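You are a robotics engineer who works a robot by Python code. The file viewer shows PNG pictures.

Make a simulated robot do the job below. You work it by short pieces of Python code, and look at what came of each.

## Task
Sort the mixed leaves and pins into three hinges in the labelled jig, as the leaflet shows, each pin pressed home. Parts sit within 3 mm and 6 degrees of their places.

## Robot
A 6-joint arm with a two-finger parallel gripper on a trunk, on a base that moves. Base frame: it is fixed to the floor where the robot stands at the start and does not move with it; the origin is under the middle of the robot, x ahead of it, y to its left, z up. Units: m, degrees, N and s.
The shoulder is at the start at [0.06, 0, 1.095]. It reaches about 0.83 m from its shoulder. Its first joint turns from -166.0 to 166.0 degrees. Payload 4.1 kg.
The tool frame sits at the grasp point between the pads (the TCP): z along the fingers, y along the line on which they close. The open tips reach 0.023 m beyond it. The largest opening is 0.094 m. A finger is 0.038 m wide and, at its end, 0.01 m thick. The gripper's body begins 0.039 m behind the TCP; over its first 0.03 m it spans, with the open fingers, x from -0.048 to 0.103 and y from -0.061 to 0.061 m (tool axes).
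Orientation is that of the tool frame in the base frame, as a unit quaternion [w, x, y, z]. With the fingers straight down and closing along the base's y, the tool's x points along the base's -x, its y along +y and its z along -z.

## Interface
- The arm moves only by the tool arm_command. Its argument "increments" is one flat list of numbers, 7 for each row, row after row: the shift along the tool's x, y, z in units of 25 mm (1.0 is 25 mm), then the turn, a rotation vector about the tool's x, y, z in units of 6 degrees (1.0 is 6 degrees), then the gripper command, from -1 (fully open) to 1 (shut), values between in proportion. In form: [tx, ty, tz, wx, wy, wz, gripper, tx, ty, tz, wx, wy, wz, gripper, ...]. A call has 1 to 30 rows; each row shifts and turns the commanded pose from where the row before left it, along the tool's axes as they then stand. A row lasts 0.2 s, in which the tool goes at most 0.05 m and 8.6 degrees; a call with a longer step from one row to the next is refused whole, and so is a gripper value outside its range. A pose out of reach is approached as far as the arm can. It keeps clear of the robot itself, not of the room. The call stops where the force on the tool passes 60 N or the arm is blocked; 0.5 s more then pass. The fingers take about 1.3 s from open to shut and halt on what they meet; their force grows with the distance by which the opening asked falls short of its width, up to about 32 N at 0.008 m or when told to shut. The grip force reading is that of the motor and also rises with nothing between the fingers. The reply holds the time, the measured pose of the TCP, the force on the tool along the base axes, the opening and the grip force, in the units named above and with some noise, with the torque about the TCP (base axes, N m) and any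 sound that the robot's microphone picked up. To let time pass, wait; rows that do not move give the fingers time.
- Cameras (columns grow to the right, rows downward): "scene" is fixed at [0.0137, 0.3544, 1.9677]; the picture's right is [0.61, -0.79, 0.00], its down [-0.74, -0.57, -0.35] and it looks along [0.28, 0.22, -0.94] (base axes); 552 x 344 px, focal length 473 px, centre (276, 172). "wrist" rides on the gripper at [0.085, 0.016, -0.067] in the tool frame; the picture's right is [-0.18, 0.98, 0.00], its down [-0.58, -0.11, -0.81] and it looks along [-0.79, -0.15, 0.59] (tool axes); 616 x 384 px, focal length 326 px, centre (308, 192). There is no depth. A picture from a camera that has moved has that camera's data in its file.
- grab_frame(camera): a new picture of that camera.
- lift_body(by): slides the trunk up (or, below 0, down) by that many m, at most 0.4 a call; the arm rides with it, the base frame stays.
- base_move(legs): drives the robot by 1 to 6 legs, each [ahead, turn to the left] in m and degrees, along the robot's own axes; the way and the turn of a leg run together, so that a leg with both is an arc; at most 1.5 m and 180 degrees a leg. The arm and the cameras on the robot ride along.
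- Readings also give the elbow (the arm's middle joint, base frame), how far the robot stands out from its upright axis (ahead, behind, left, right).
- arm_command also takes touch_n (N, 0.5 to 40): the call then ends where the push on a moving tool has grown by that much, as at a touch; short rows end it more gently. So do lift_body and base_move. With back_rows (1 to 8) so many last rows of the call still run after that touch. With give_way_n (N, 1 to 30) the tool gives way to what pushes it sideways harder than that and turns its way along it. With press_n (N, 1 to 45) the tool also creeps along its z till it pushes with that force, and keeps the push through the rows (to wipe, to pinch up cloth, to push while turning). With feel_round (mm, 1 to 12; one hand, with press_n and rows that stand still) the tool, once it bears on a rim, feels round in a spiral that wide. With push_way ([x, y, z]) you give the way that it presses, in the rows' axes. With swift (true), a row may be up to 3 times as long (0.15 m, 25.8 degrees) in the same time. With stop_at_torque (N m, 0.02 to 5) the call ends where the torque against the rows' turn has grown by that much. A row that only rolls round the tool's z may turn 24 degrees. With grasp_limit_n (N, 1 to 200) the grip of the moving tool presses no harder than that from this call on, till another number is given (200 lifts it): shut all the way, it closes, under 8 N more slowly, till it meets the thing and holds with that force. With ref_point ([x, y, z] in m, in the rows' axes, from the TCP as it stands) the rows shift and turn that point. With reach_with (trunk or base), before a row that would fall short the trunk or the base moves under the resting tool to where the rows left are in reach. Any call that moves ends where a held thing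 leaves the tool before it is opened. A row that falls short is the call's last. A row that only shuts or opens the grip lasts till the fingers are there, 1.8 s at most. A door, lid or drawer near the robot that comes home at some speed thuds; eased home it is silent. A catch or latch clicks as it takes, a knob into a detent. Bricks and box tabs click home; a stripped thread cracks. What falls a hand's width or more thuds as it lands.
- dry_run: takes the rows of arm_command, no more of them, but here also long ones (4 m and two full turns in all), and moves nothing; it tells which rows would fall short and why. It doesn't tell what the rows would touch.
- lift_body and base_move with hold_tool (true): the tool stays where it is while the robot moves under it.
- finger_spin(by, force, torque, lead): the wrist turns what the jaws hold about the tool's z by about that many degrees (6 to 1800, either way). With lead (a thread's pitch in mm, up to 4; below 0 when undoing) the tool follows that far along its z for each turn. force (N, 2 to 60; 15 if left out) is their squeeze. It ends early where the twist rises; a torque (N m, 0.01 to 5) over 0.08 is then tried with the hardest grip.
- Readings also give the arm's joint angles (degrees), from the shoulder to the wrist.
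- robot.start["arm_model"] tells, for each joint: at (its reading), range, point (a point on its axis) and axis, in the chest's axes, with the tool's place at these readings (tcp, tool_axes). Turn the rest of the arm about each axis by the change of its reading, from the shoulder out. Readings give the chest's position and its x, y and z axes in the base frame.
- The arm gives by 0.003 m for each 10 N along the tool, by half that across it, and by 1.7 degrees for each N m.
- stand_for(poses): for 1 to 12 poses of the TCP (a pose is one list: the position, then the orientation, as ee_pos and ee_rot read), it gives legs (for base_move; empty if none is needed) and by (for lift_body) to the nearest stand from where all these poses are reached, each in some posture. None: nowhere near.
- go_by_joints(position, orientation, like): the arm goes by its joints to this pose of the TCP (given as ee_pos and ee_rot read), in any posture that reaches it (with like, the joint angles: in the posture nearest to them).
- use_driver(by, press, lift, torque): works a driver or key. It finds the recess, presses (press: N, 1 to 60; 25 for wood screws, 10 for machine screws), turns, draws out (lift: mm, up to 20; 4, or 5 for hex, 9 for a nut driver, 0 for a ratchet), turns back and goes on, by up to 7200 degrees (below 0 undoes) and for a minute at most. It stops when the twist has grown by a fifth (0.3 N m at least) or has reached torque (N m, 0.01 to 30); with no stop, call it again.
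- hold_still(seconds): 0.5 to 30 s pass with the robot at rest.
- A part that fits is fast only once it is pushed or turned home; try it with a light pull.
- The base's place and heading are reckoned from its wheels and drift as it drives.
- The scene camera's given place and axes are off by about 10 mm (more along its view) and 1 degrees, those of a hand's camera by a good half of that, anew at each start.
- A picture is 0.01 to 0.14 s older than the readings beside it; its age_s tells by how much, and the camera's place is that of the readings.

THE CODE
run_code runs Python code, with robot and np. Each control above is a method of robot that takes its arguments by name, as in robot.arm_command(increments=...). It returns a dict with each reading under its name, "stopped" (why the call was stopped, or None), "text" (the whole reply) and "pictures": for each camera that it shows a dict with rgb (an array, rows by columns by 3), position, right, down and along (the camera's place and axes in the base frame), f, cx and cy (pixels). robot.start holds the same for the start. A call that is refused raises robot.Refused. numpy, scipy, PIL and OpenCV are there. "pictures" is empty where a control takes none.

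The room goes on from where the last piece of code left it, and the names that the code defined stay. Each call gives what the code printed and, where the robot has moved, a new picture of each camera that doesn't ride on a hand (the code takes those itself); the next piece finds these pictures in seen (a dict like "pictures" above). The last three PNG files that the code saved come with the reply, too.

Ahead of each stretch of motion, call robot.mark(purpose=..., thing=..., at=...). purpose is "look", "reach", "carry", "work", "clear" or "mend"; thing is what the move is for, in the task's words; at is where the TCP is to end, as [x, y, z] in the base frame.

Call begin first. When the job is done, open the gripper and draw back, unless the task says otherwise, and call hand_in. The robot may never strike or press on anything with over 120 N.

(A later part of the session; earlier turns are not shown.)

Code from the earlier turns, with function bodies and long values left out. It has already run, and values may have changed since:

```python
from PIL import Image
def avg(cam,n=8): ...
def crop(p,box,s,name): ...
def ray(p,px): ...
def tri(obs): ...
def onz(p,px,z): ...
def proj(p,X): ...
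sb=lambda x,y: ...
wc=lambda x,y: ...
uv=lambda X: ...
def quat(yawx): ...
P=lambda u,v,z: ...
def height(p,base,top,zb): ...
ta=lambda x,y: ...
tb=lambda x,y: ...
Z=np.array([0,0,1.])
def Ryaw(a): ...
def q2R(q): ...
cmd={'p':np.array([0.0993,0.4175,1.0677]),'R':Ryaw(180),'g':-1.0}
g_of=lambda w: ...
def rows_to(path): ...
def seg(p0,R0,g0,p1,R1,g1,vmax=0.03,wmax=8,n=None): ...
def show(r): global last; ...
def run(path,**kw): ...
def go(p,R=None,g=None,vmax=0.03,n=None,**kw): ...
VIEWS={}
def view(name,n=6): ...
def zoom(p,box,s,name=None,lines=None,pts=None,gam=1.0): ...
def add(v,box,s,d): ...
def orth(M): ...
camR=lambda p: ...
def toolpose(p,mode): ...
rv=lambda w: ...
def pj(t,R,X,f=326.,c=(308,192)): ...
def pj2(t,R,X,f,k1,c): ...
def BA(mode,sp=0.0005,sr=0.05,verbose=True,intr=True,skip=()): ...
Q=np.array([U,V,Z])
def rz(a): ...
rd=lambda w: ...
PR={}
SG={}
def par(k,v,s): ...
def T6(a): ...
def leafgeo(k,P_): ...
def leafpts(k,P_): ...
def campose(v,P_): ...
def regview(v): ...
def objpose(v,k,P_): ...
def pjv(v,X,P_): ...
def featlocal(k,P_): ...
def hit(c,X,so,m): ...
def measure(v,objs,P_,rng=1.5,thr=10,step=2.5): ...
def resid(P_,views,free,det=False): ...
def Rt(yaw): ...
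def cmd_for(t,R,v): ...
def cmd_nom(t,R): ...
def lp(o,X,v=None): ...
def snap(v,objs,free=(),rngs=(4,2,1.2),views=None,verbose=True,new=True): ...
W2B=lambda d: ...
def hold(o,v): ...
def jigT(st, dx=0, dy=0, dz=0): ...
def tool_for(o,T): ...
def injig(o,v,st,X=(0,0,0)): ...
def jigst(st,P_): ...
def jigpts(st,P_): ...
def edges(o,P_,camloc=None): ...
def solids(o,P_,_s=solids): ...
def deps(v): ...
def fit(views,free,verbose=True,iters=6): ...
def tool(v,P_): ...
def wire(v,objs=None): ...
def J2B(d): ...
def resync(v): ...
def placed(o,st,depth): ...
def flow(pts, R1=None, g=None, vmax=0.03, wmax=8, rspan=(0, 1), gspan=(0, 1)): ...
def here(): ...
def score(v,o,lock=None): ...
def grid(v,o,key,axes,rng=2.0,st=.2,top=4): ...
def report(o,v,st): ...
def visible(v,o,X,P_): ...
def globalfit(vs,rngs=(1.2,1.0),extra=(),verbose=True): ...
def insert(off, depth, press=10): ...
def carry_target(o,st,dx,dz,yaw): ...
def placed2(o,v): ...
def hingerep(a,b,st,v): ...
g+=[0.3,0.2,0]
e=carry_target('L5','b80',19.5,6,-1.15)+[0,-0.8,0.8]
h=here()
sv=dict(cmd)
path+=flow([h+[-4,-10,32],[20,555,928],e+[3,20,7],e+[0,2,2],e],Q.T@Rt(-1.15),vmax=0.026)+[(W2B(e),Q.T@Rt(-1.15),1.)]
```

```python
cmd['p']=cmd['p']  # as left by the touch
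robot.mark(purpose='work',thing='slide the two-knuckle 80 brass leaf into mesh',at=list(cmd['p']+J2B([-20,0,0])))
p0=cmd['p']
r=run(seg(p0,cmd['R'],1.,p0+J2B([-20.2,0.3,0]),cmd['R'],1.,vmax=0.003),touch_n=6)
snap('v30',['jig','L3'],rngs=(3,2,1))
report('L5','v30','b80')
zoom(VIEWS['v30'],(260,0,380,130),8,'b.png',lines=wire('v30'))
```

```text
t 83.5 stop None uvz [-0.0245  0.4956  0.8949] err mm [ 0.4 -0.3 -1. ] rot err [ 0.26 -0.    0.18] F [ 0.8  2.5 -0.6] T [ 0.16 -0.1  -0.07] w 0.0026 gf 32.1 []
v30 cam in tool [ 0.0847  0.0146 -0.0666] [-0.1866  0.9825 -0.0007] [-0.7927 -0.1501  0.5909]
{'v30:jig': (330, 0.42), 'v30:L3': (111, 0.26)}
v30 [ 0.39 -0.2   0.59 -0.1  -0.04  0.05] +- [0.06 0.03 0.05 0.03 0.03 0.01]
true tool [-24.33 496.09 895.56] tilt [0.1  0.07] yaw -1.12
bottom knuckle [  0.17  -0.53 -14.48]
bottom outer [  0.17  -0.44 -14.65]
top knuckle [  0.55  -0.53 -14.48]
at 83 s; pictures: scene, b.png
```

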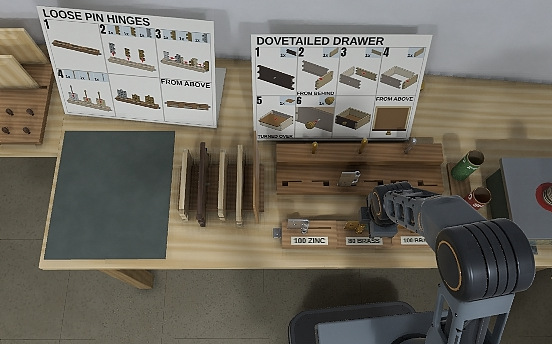

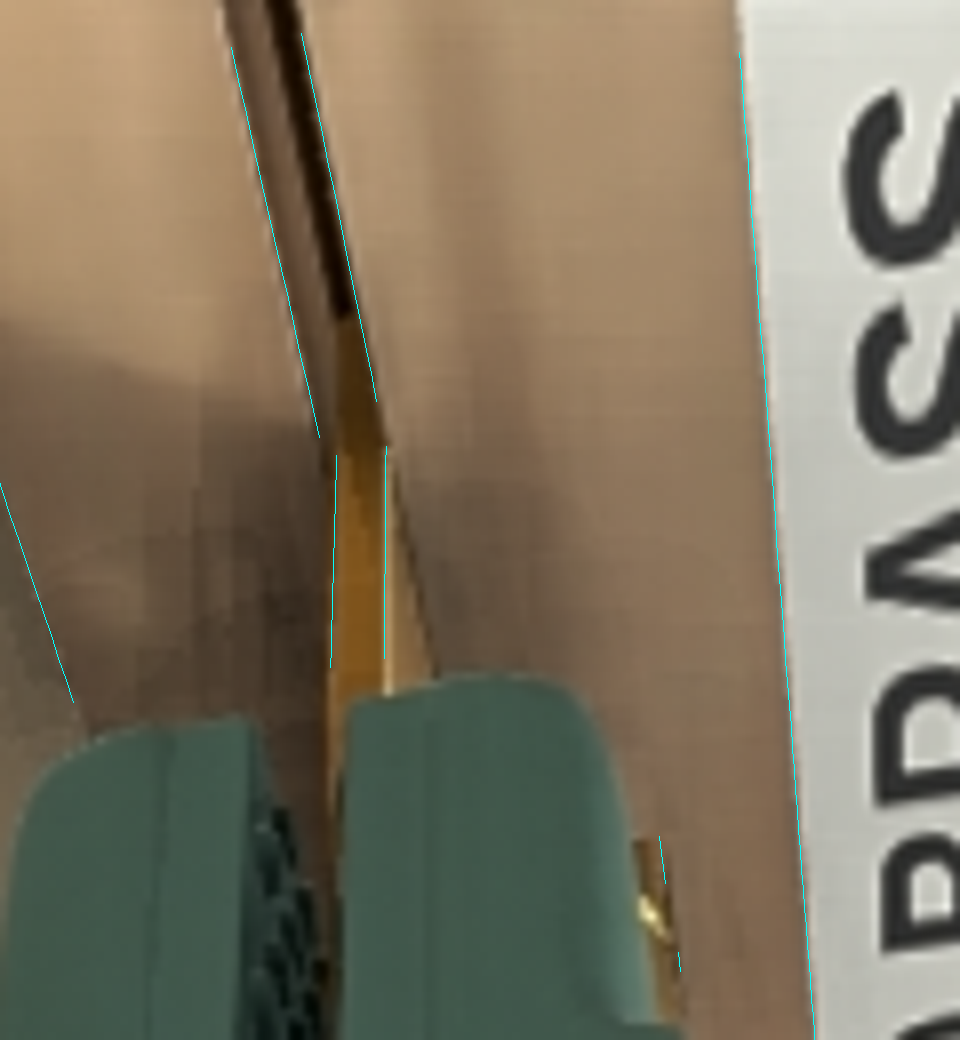

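```python
placed2('L5','v30');PR['L5j'][3]=0;SG['L5j'][0][3]=0
robot.mark(purpose='clear',thing='two-knuckle 80 brass leaf',at=list(cmd['p']+Z*0.035))
r=run([(cmd['p'],cmd['R'],g_of(0.036))])
snap('v31',['jig','L3'],rngs=(3,2,1),verbose=False)
zoom(VIEWS['v31'],(270,20,390,250),5,'a.png')
zoom(VIEWS['v31'],(270,20,390,250),5,'b.png',lines=wire('v31'))
```

```text
t 84.8 stop None uvz [-0.0249  0.4956  0.8947] err mm [-0.  -0.3 -1.2] rot err [0.31 0.15 0.03] F [-0.4 -0.1  0.3] T [ 0.02 -0.01  0.02] w 0.036 gf 0.1 []
v31 cam in tool [ 0.0845  0.0145 -0.0668] [-0.1839  0.983  -0.0008] [-0.7915 -0.1476  0.5932]
true tool [-24.81 496.02 895.4 ] tilt [0.11 0.06] yaw -1.11
at 85 s; pictures: scene, a.png, b.png
```

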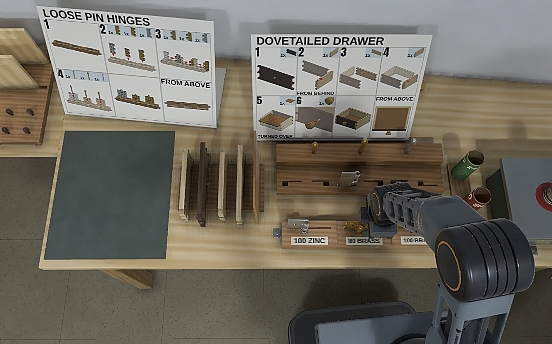

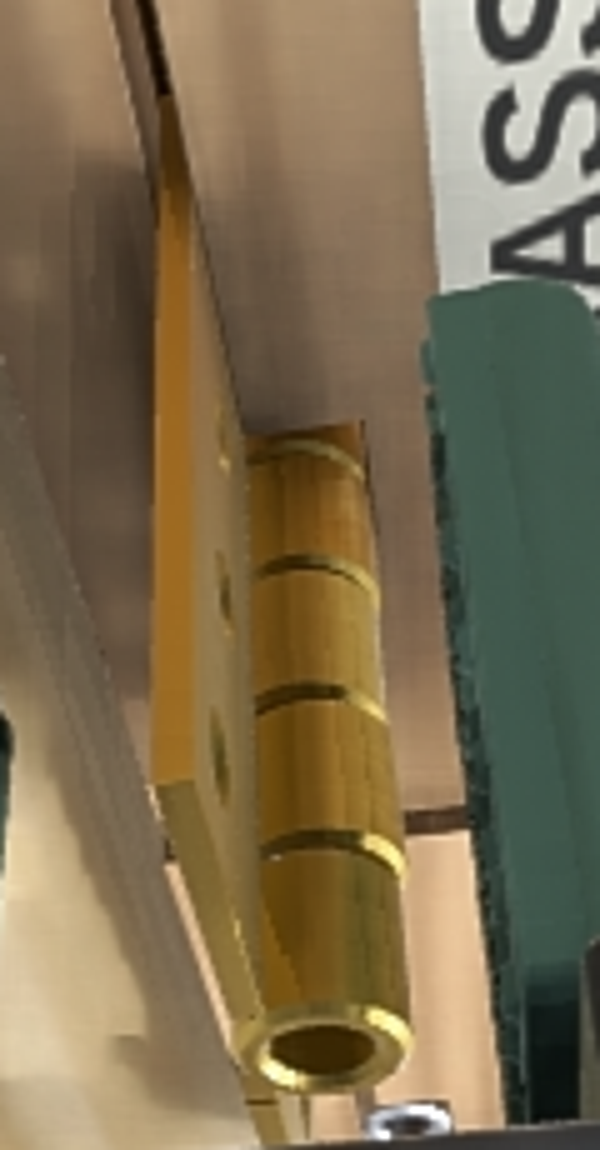

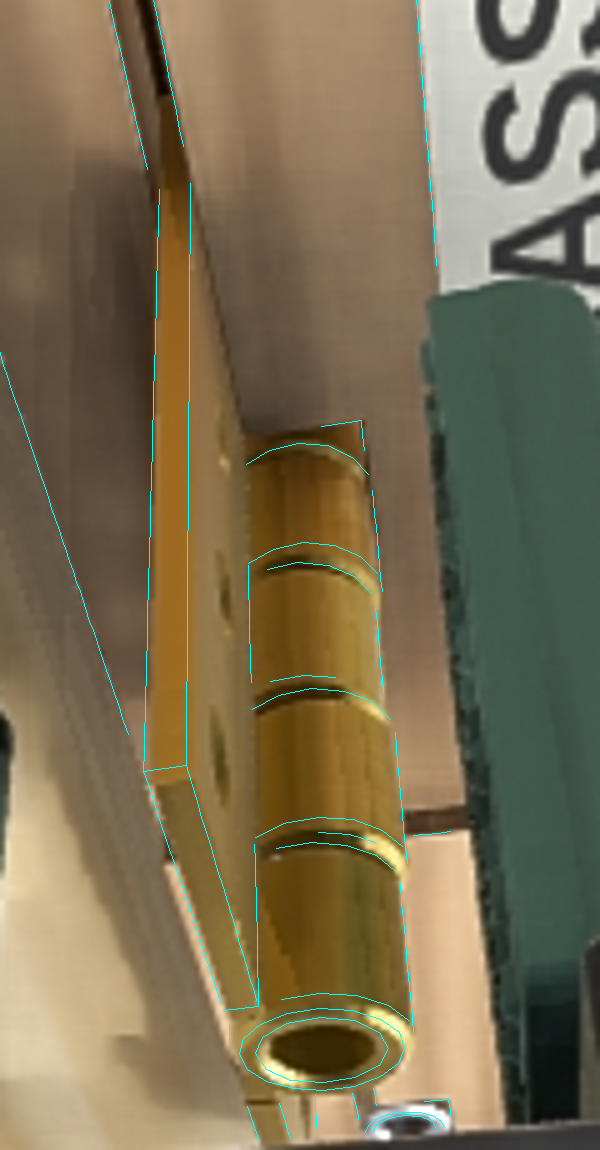

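```python
g=lp('L3',[28.5,5.9,7]);g[2]=916;g+=[0.3,0.2,0];h=here();print(g,h)
robot.mark(purpose='reach',thing='two-knuckle zinc leaf',at=list(W2B(g)))
path=flow([h+[0,0,28],h+[-8,20,46],g+[10,-28,42],g+[0,0,34],g+[0,0,15],g],Q.T@Rt(-1.15),g_of(0.028),rspan=(.15,.7),gspan=(.2,.7),vmax=0.02)
print(np.array([Q@p[0]*1000 for p in path]).round(0).tolist())
r=run(path)
snap('v32',['jig','L6'],rngs=(3,2,1))
grid('v32','L3','L3',(0,1),1.5,.25)
snap('v32',['jig','L3','L6'],free=['L3','L6j'],rngs=(1.2,1),new=False,views=['v32','v7','v5','v3','v12'])
print(lp('L3',[28.5,5.9,7]))
zoom(VIEWS['v32'],(0,0,616,300),2.5,'a.png',lines=wire('v32'))
```

```text
[-83.73760266 611.47715103 916.        ] [-24.8587681  495.94262088 895.89333668]
[[-25.0, 496.0, 906.0], [-25.0, 496.0, 923.0], [-29.0, 507.0, 937.0], [-36.0, 522.0, 945.0], [-45.0, 537.0, 950.0], [-55.0, 552.0, 954.0], [-65.0, 568.0, 957.0], [-74.0, 584.0, 958.0], [-82.0, 605.0, 955.0], [-84.0, 611.0, 945.0], [-84.0, 611.0, 925.0], [-84.0, 611.0, 916.0]]
t 87.6 stop None uvz [-0.0838  0.6125  0.9147] err mm [-0.   1.  -1.3] rot err [-0.2   0.16 -0.07] F [-0.4  0.3 -0.4] T [ 0.01  0.02 -0.01] w 0.0283 gf 0.0 []
v32 cam in tool [ 0.0825  0.0161 -0.0675] [-0.1842  0.9828  0.002 ] [-0.7913 -0.1495  0.5928]
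{'v32:jig': (355, 0.25), 'v32:L6': (68, 1.07)}
v32 [ 0.25  0.14  0.39 -0.01 -0.01  0.04] +- [0.1  0.07 0.18 0.04 0.04 0.03]
true tool [-84.31 612.3  915.5 ] tilt [-0.14  0.1 ] yaw -1.24
grid [(np.float64(0.777), [0.2, 0.0]), (np.float64(0.76), [0.0, 0.0]), (np.float64(0.75), [0.5, 0.0]), (np.float64(0.729), [0.2, 0.2])]
{'v32:jig': (358, 0.22), 'v32:L3': (242, 0.36), 'v32:L6': (66, 0.5), 'v7:pt': (16, 0.8), 'v7:jig': (370, 0.44), 'v7:L1': (47, 0.36), 'v7:L2': (179, 0.26), 'v7:L3': (175, 0.24), 'v5:jig': (254, 0.13), 'v5:L1': (91, 0.27), 'v5:L2': (199, 0.27), 'v5:L3': (88, 0.48), 'v3:pt': (24, 1.2), 'v3:jig': (36, 0.48), 'v3:L1': (96, 0.52), 'v3:L2': (107, 0.34), 'v3:L3': (164, 0.26), 'v3:L4': (6, 0.41), 'v12:jig': (383, 0.22), 'v12:L1': (29, 0.29), 'v12:L2': (191, 0.51), 'v12:L3': (153, 0.38), 'v12:L4': (127, 0.32)}
v32 [-0.02  0.15  0.29 -0.03 -0.03  0.11] +- [0.06 0.03 0.08 0.03 0.02 0.01]
L3 [-55.44 616.44 818.1   -1.77  -0.01 178.82] +- [0.05 0.04 0.03 0.03 0.04 0.04]
L6j [-188.27  494.24  818.61   -0.05   -0.     -0.95] +- [0.29 0.24 0.2  0.27 0.27 0.19]
true tool [-84.58 612.32 915.39] tilt [-0.16  0.07] yaw -1.18
[-84.05858059 611.34715637 825.25610942]
at 88 s; pictures: scene, a.png
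```

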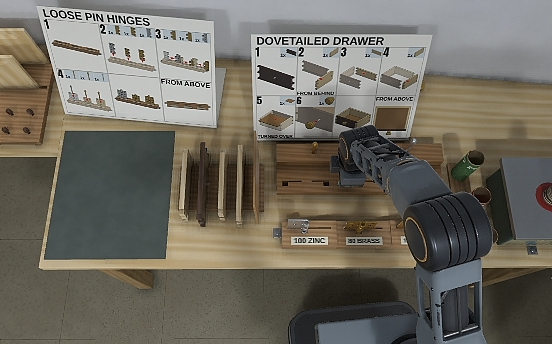

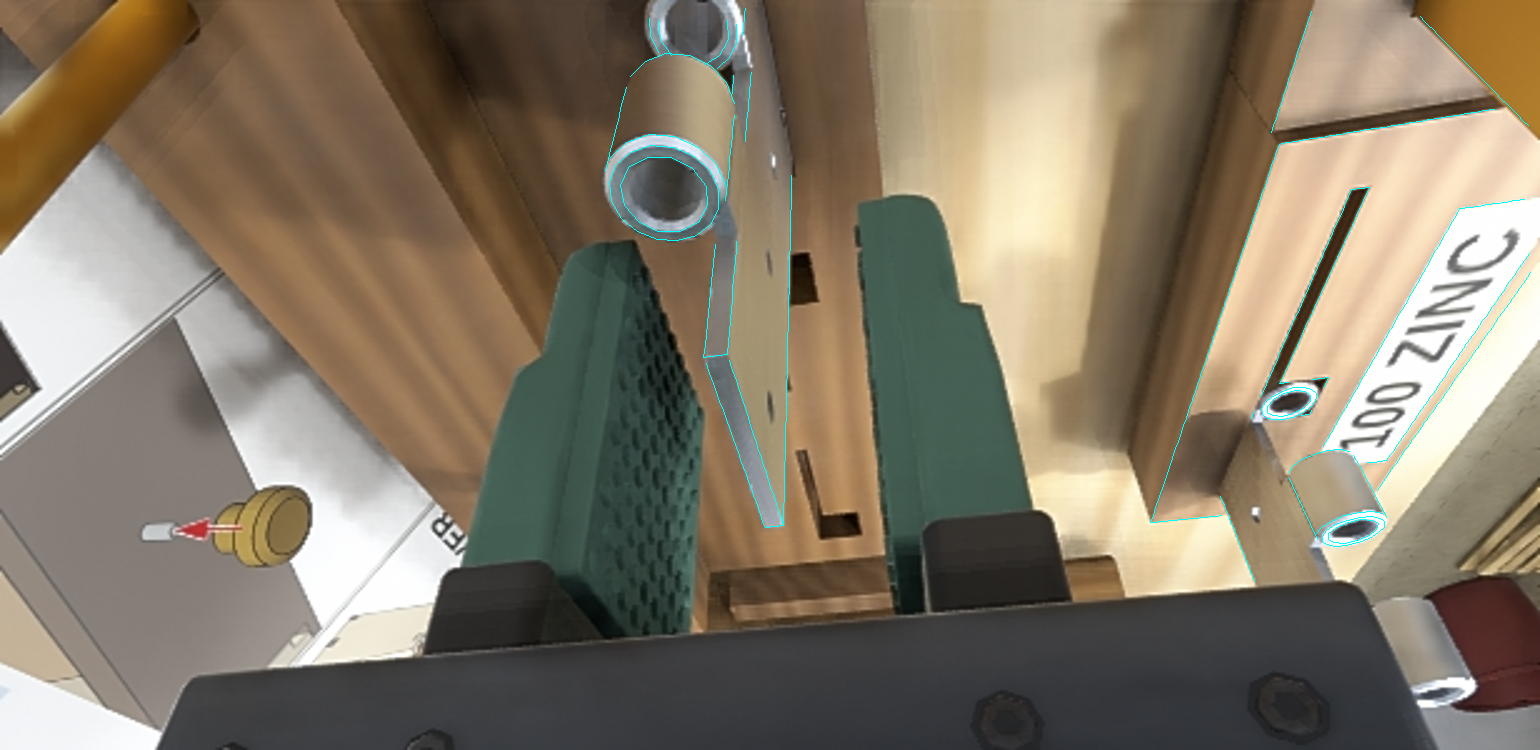

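```python
p1=cmd['p']+W2B([-1.0,-0.8,0])
r=run([(p1,cmd['R'],g_of(0.016)),(p1,cmd['R'],1.0)])
snap('v33',['jig','L6'],rngs=(3,2,1),verbose=False)
hold('L3','v33');SG['hL3'][1][:]=[.3,.3,.2,.2,.1,.3]
e=carry_target('L3','z',19.5,6,178.85)+[0,-0.8,0.8];print(e)
robot.mark(purpose='carry',thing='two-knuckle zinc leaf',at=list(W2B(e-[0,0,25])))
h=here();path=[(cmd['p']+Z*dz,cmd['R'],1.) for dz in(0.008,0.022)]
sv=dict(cmd);cmd['p']=path[-1][0]
Rend=Q.T@Rt(178.85)
pp=flow([h+[-2,-5,34],[-125,562,950]],np.radians([0,0,-180.]),rspan=(.08,1),wmax=8.4);path+=pp
cmd['p'],cmd['R']=path[-1][:2]
path+=seg(cmd['p'],cmd['R'],1.,W2B(e+[2,14,6]),Rend,1.,n=2)+[(W2B(e),Rend,1.)];cmd.update(sv)
print(len(path))
r=run(path[:30])
if len(path)>30:r=run(path[30:])
snap('v34',['jig','L2','L5'],rngs=(3,2,1))
grid('v34','L3','hL3',(0,1),1.5,.25)
snap('v34',['jig','L3'],free=['hL3'],rngs=(1.2,1),new=False)
report('L3','v34','z')
zoom(VIEWS['v34'],(0,0,616,300),2.5,'a.png',lines=wire('v34'))
zoom(VIEWS['v34'],(220,0,360,130),8,'b.png',lines=wire('v34'))
```

```text
t 88.5 stop None uvz [-0.0846  0.6114  0.915 ] err mm [ 0.2  0.8 -1. ] rot err [-0.05  0.1  -0.07] F [ 0.1 -0.2  0.2] T [-0.01 -0.01  0.  ] w 0.0023 gf 32.1 []
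v33 cam in tool [ 0.0856  0.0159 -0.0673] [-0.1856  0.9827 -0.0012] [-0.7912 -0.1487  0.5933]
true tool [-84.56 611.24 915.42] tilt [-0.15  0.09] yaw -1.2
in hand from rack [ 29.14   6.06 -97.26] [-1.62 -0.13] -179.97
[-138.97636991  498.78639809  941.10678949]
30
t 95.0 stop None uvz [-0.1391  0.4981  0.9395] err mm [-0.2 -0.7 -1.6] rot err [-0.1  -0.05  0.29] F [-0.1 -0.5 -1.1] T [ 0.01 -0.01 -0.01] w 0.0023 gf 32.2 []
v34 cam in tool [ 0.083   0.0154 -0.068 ] [-0.1845  0.9829 -0.001 ] [-0.7929 -0.1484  0.5911]
{'v34:jig': (214, 0.3)}
v34 [ 0.68 -0.24 -0.39 -0.02 -0.01 -0.05] +- [0.13 0.09 0.11 0.05 0.05 0.03]
true tool [-137.71  497.83  939.86] tilt [-0.05 -0.17] yaw 179.0
grid [(np.float64(0.867), [0.0, 0.0]), (np.float64(0.845), [0.2, 0.0]), (np.float64(0.81), [0.0, 0.2]), (np.float64(0.804), [0.2, -0.2])]
{'v34:jig': (214, 0.31), 'v34:L3': (185, 0.37)}
v34 [ 0.68 -0.24 -0.39 -0.02 -0.01 -0.05] +- [0.13 0.09 0.11 0.05 0.05 0.03]
hL3 [  29.31    5.67  -97.07   -0.12   -0.13 -180.07] +- [0.11 0.06 0.12 0.04 0.08 0.11]
true tool [-137.71  497.83  939.86] tilt [-0.05 -0.17] yaw 179.0
bottom knuckle [21.23 -1.07  5.37]
bottom outer [21.23 -0.99  5.4 ]
top knuckle [21.17 -1.21  5.37]
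at 95 s; pictures: scene, a.png, b.png
```

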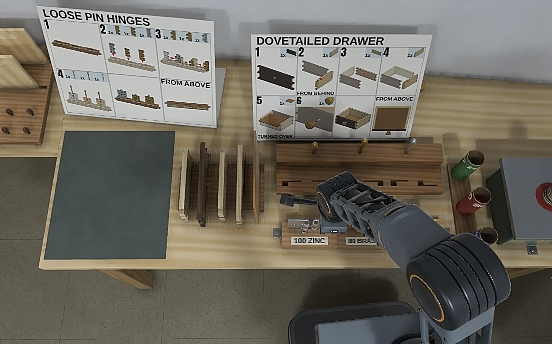

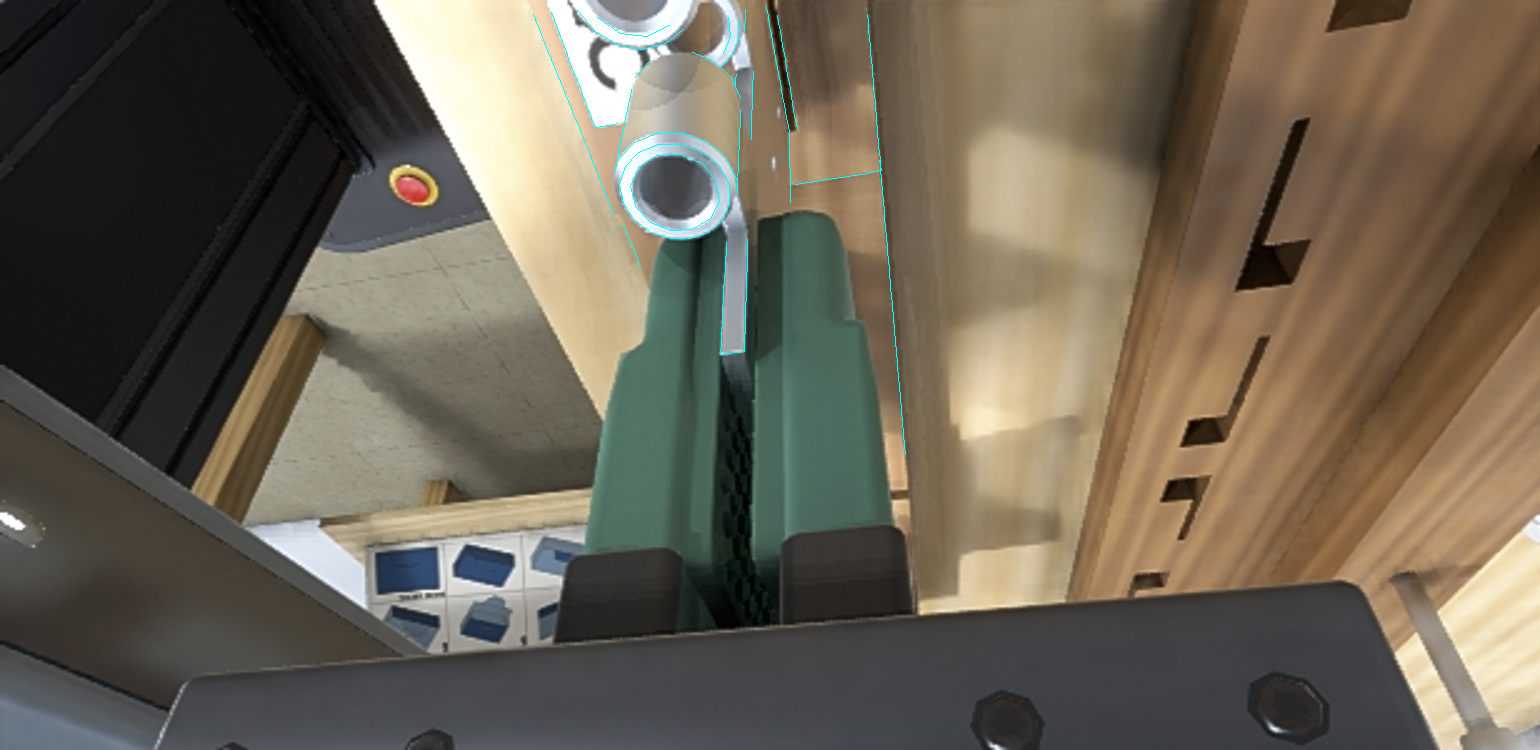

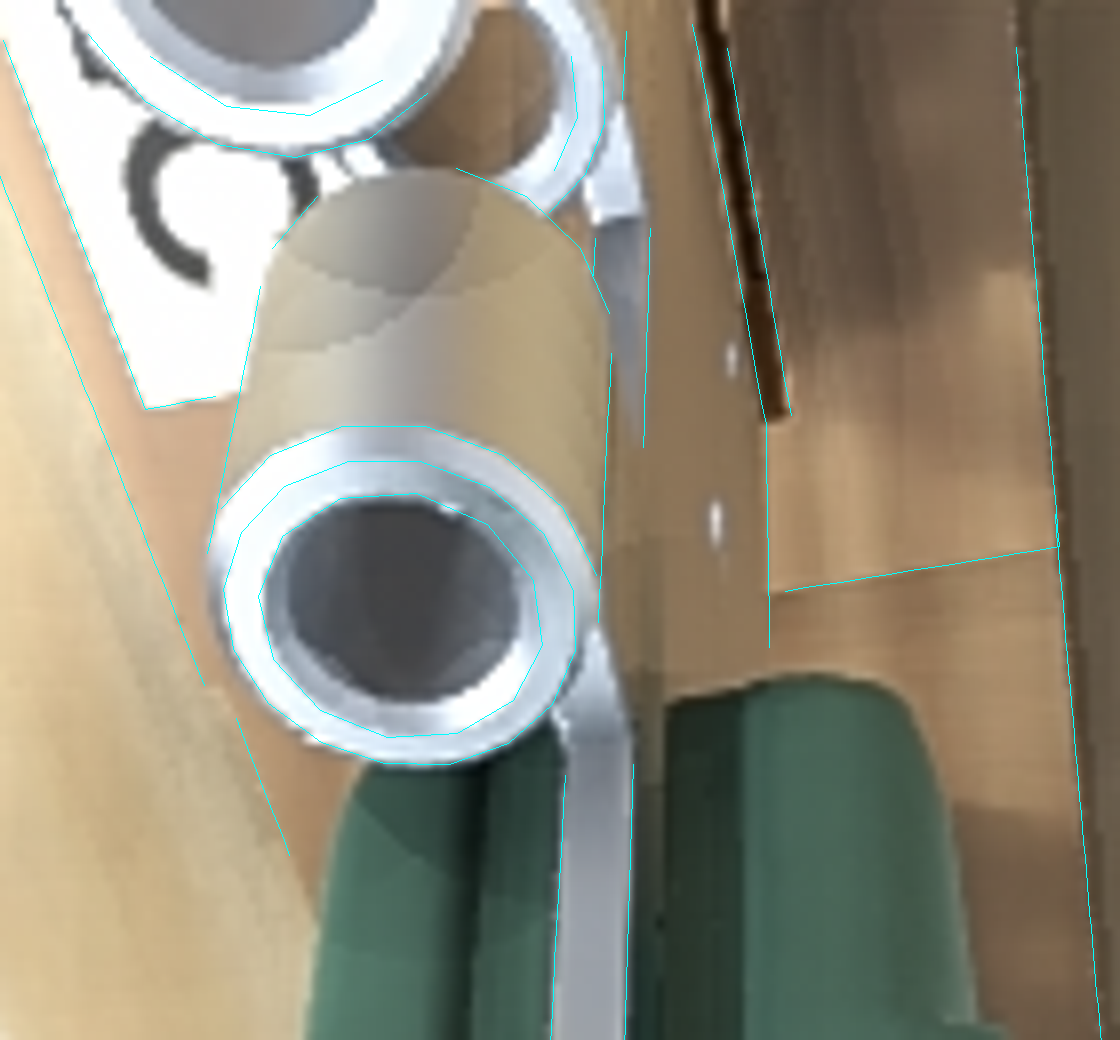

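```python
felt=insert([1.0,-0.95,5.4],19)
snap('v35',['jig'],rngs=(3,2,1))
grid('v35','L6','L6j',(0,1),1.5,.25)
snap('v35',['jig','L3','L6'],free=['hL3','L6j'],rngs=(1.2,1),new=False)
hingerep('L6','L3','z','v35')
zoom(VIEWS['v35'],(190,0,390,200),6,'b.png',lines=wire('v35'))
```

```text
t 96.8 stop stopped in row 6: the force on the tool changed by as much as was asked; the commanded pose now lies on the row's line, as far along as the tool got uvz [-0.1413  0.498   0.9358] err mm [-1.4 -1.8 21.6] rot err [0.   0.   0.29] F [-0.2  0.2  0.6] T [ 0.05 -0.   -0.03] w 0.0023 gf 32.1 []
sunk -1.7
t 102.2 stop stopped in row 2: it sank and bears again, or is held from two sides; the commanded pose is now the measured one uvz [-0.1388  0.4975  0.9166] err mm [  1.2  -2.2 -20.8] rot err [ 0.46 -0.16  0.29] F [ 0.5 -0.3  1. ] T [ 0.01 -0.02  0.01] w 0.0023 gf 31.6 []
[-0.0003, -0.0018, -0.019] [0.12, -0.33, 4.73]
sunk 17.5
v35 cam in tool [ 0.0839  0.0168 -0.0672] [-0.1856  0.9826  0.0017] [-0.7913 -0.1506  0.5926]
{'v35:jig': (141, 0.35)}
v35 [ 0.53  0.64 -1.31  0.02 -0.03  0.01] +- [0.15 0.07 0.1  0.05 0.05 0.03]
true tool [-137.91  498.36  915.18] tilt [ 0.42 -0.15] yaw 178.99
grid [(np.float64(0.769), [-0.2, -0.2]), (np.float64(0.724), [-0.2, -0.5]), (np.float64(0.644), [0.0, -0.5]), (np.float64(0.643), [0.0, -0.2])]
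{'v35:jig': (139, 0.34), 'v35:L3': (120, 0.39), 'v35:L6': (123, 0.33)}
v35 [ 0.53  0.64 -1.26  0.02 -0.02  0.  ] +- [0.15 0.07 0.1  0.05 0.05 0.03]
hL3 [  29.21    5.65  -97.14   -0.15   -0.11 -180.1 ] +- [0.13 0.08 0.15 0.06 0.08 0.18]
L6j [-188.08  493.82  818.27   -0.03   -0.14   -1.1 ] +- [0.3  0.25 0.13 0.15 0.17 0.7 ]
true tool [-137.91  498.35  915.23] tilt [ 0.43 -0.14] yaw 178.99
L6 [[-0.05, -0.29], [-0.18, -0.27], [-0.3, -0.25]] z -19.06
L3 [[21.05, 0.27], [21.02, -0.24], [21.0, -0.75]] z -19.35
at 102 s; pictures: scene, b.png
```

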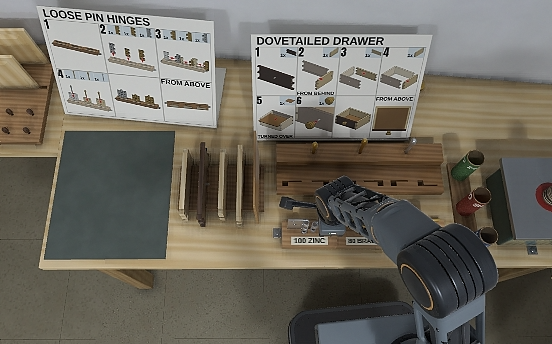

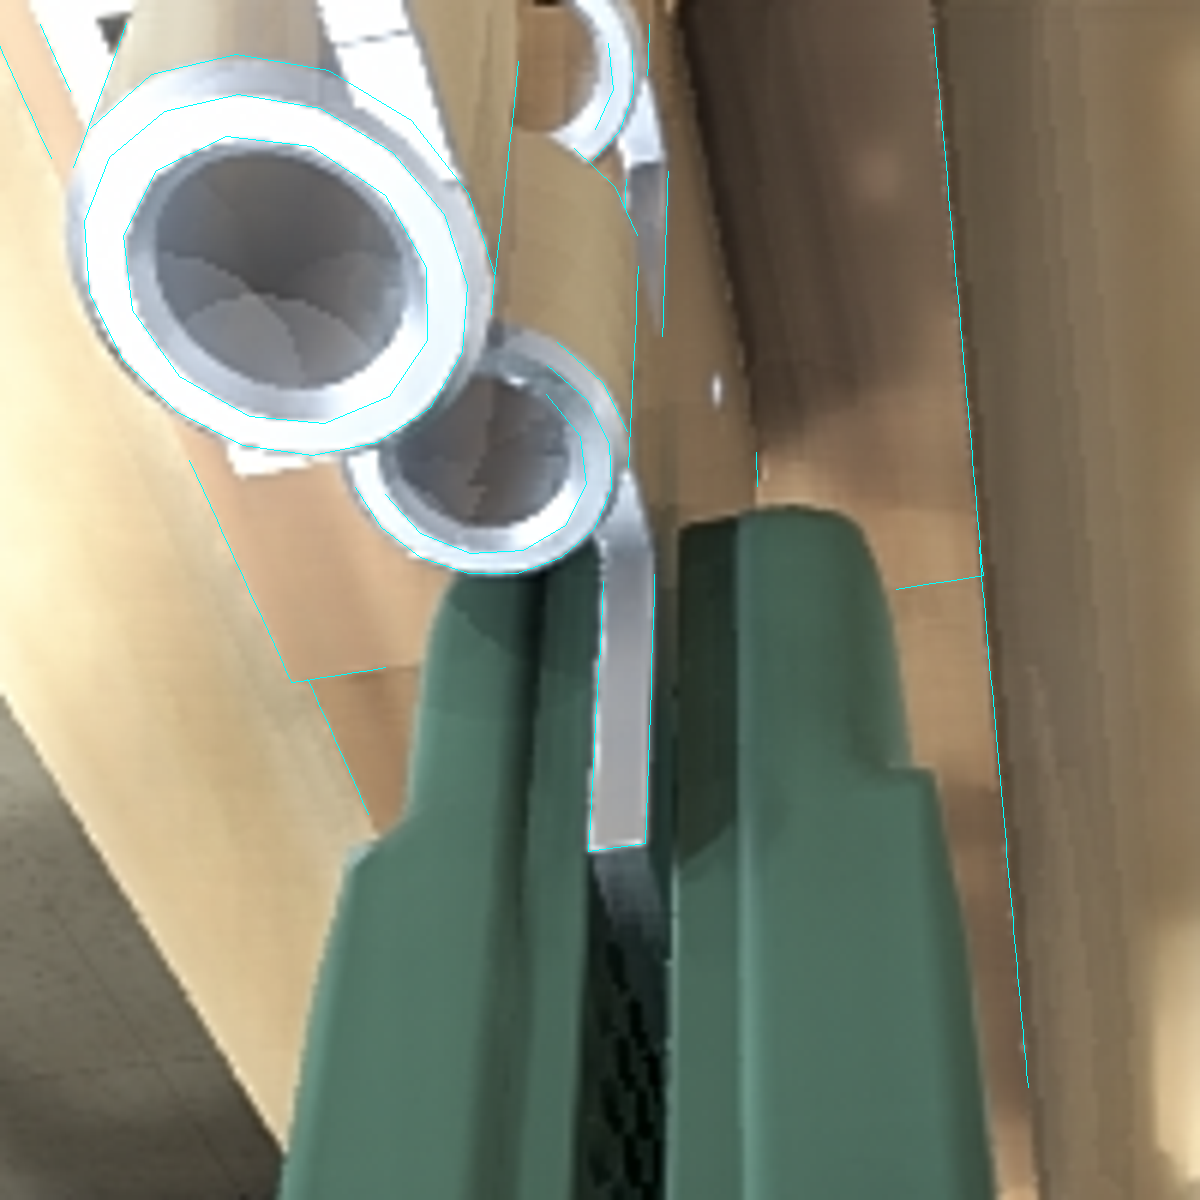

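```python
resync('v35')
robot.mark(purpose='work',thing='slide the two-knuckle zinc leaf into mesh',at=list(cmd['p']+J2B([-21.2,0,0])))
p0=cmd['p'];R1=Q.T@rd([-0.45,0,0])@Q@cmd['R']
path=seg(p0,cmd['R'],1.,p0+J2B([-6,0.5,0.1]),R1,1.,n=2)+seg(p0+J2B([-6,0.5,0.1]),R1,1.,p0+J2B([-21.2,0.5,0.1]),R1,1.,vmax=0.003)
r=run(path,touch_n=6)
snap('v36',['jig'],rngs=(3,2,1))
grid('v36','L6','L6j',(0,1),1.5,.25)
snap('v36',['jig','L3','L6'],free=['hL3','L6j'],rngs=(1.2,1),new=False,views=['v36','v35','v34'])
hingerep('L6','L3','z','v36')
zoom(VIEWS['v36'],(190,0,390,200),6,'b.png',lines=wire('v36'))
zoom(VIEWS['v36'],(190,0,390,200),6,'a.png',gam=1.6)
```

```text
t 104.1 stop None uvz [-0.1601  0.4994  0.9167] err mm [-1.   0.1  1.4] rot err [-0.13 -0.06 -0.11] F [-0.3  0.3 -0.1] T [-0.02 -0.03  0.01] w 0.0023 gf 31.4 []
v36 cam in tool [ 0.0845  0.0166 -0.0662] [-0.1817  0.9834  0.    ] [-0.7921 -0.1464  0.5925]
{'v36:jig': (155, 0.27)}
v36 [ 0.    0.16 -0.63  0.   -0.01  0.05] +- [0.6  0.07 0.09 0.05 0.05 0.03]
true tool [-159.6   499.75  915.19] tilt [-0.11 -0.2 ] yaw 179.0
grid [(np.float64(0.782), [0.0, 0.0]), (np.float64(0.769), [-0.2, 0.0]), (np.float64(0.724), [0.0, -0.2]), (np.float64(0.714), [0.2, 0.0])]
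{'v36:jig': (158, 0.27), 'v36:L3': (45, 0.31), 'v36:L6': (178, 0.39), 'v35:jig': (139, 0.34), 'v35:L3': (120, 0.38), 'v35:L6': (123, 0.34), 'v34:jig': (214, 0.31), 'v34:L3': (185, 0.41)}
v36 [ 0.11  0.12 -0.58  0.04 -0.    0.05] +- [0.06 0.03 0.08 0.02 0.05 0.03]
hL3 [  29.34    5.63  -96.98   -0.14   -0.12 -180.07] +- [0.1  0.05 0.1  0.03 0.07 0.09]
L6j [-188.14  493.9   818.24    0.03   -0.1    -0.61] +- [0.23 0.13 0.09 0.07 0.12 0.08]
true tool [-159.49  499.71  915.23] tilt [-0.08 -0.19] yaw 179.0
L6 [[-0.11, -0.21], [-0.2, -0.24], [-0.29, -0.26]] z -19.09
L3 [[-0.58, 0.33], [-0.65, 0.28], [-0.71, 0.22]] z -19.18
at 104 s; pictures: scene, b.png, a.png
```

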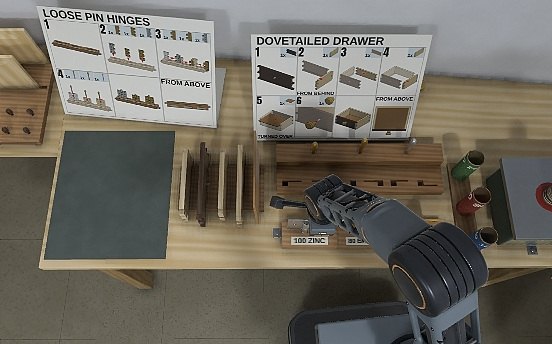

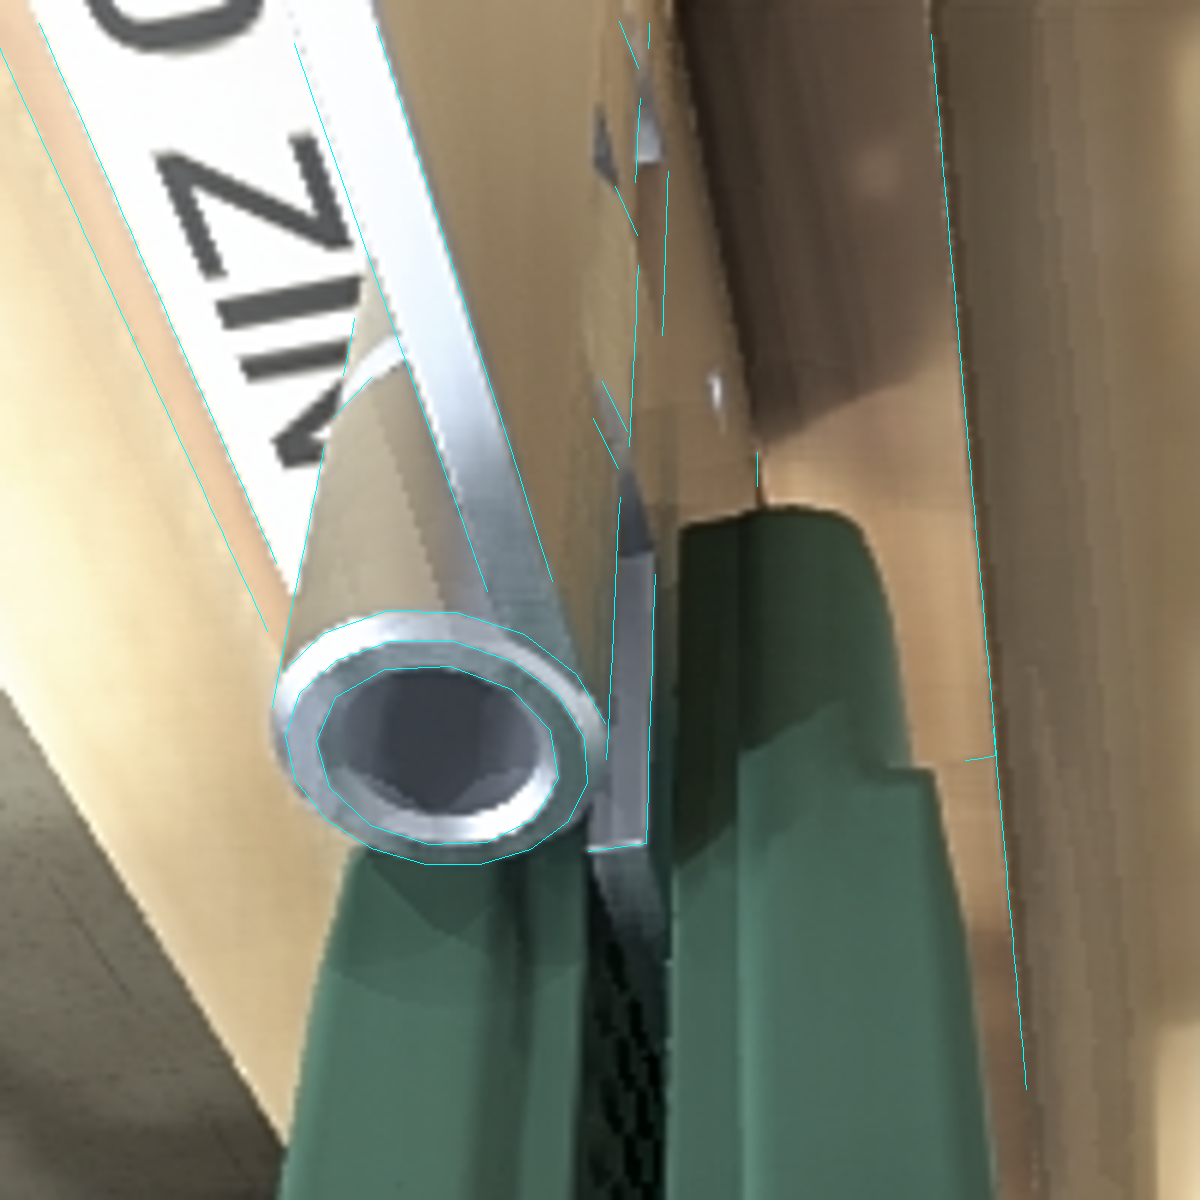

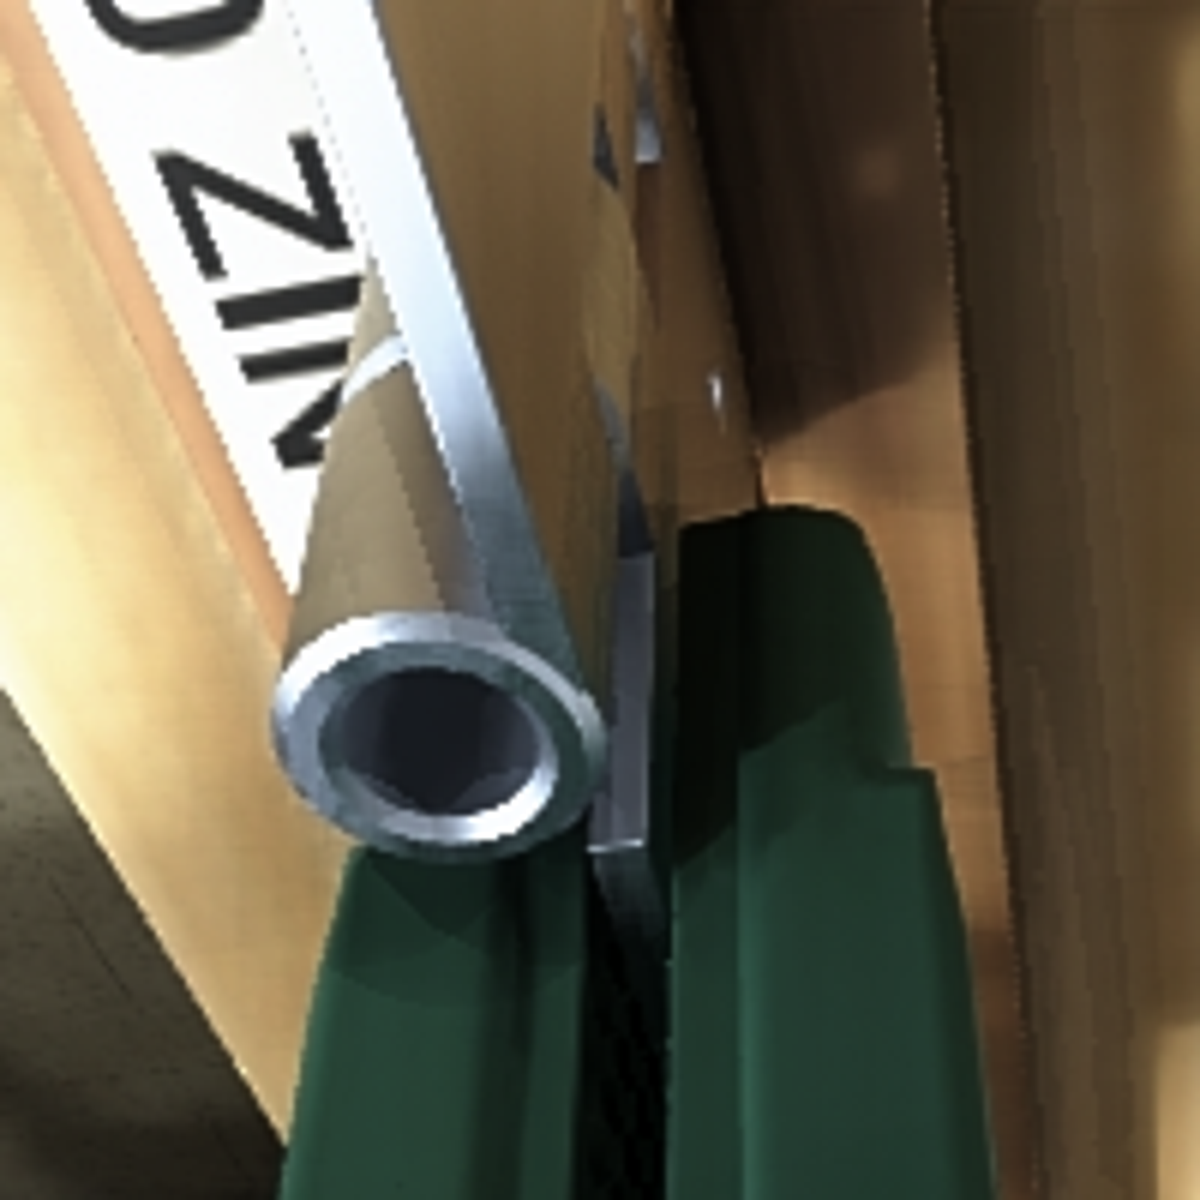

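```python
placed2('L3','v36');PR['L3j'][3]=0;SG['L3j'][0][3]=0
robot.mark(purpose='clear',thing='two-knuckle zinc leaf',at=list(cmd['p']+Z*0.035))
r=run([(cmd['p'],cmd['R'],g_of(0.03))])
snap('v37',['jig','L6'],rngs=(2,1),verbose=False)
o=Image.new('RGB',(1600,1000),(0,0,0))
o.paste(zoom(VIEWS['v5'],(85,120,185,265),5.5),(0,0));o.paste(zoom(VIEWS['v4'],(120,15,200,125),6.5),(550,0));o.paste(zoom(VIEWS['v12'],(145,70,225,200),6.5),(1070,0));o.save('a.png')
o=Image.new('RGB',(1600,1000),(0,0,0))
o.paste(zoom(VIEWS['v2'],(205,180,245,250),12),(0,0));o.paste(zoom(VIEWS['v2'],(310,170,350,230),12),(480,0));o.paste(zoom(VIEWS['v3'],(0,50,75,150),8),(960,0));o.save('b.png')
zoom(VIEWS['v37'],(0,0,616,300),2.5,'c.png')
```

```text
t 105.0 stop None uvz [-0.1602  0.4994  0.9166] err mm [-1.1  0.1  1.3] rot err [-0.13 -0.06 -0.11] F [-0.1 -0.1  0.2] T [ 0.02 -0.01 -0.03] w 0.0301 gf 0.1 []
v37 cam in tool [ 0.0845  0.0166 -0.0662] [-0.1817  0.9833  0.    ] [-0.7922 -0.1463  0.5924]
true tool [-159.65  499.68  915.26] tilt [-0.06 -0.28] yaw 178.98
at 105 s; pictures: scene, a.png, b.png, c.png
```

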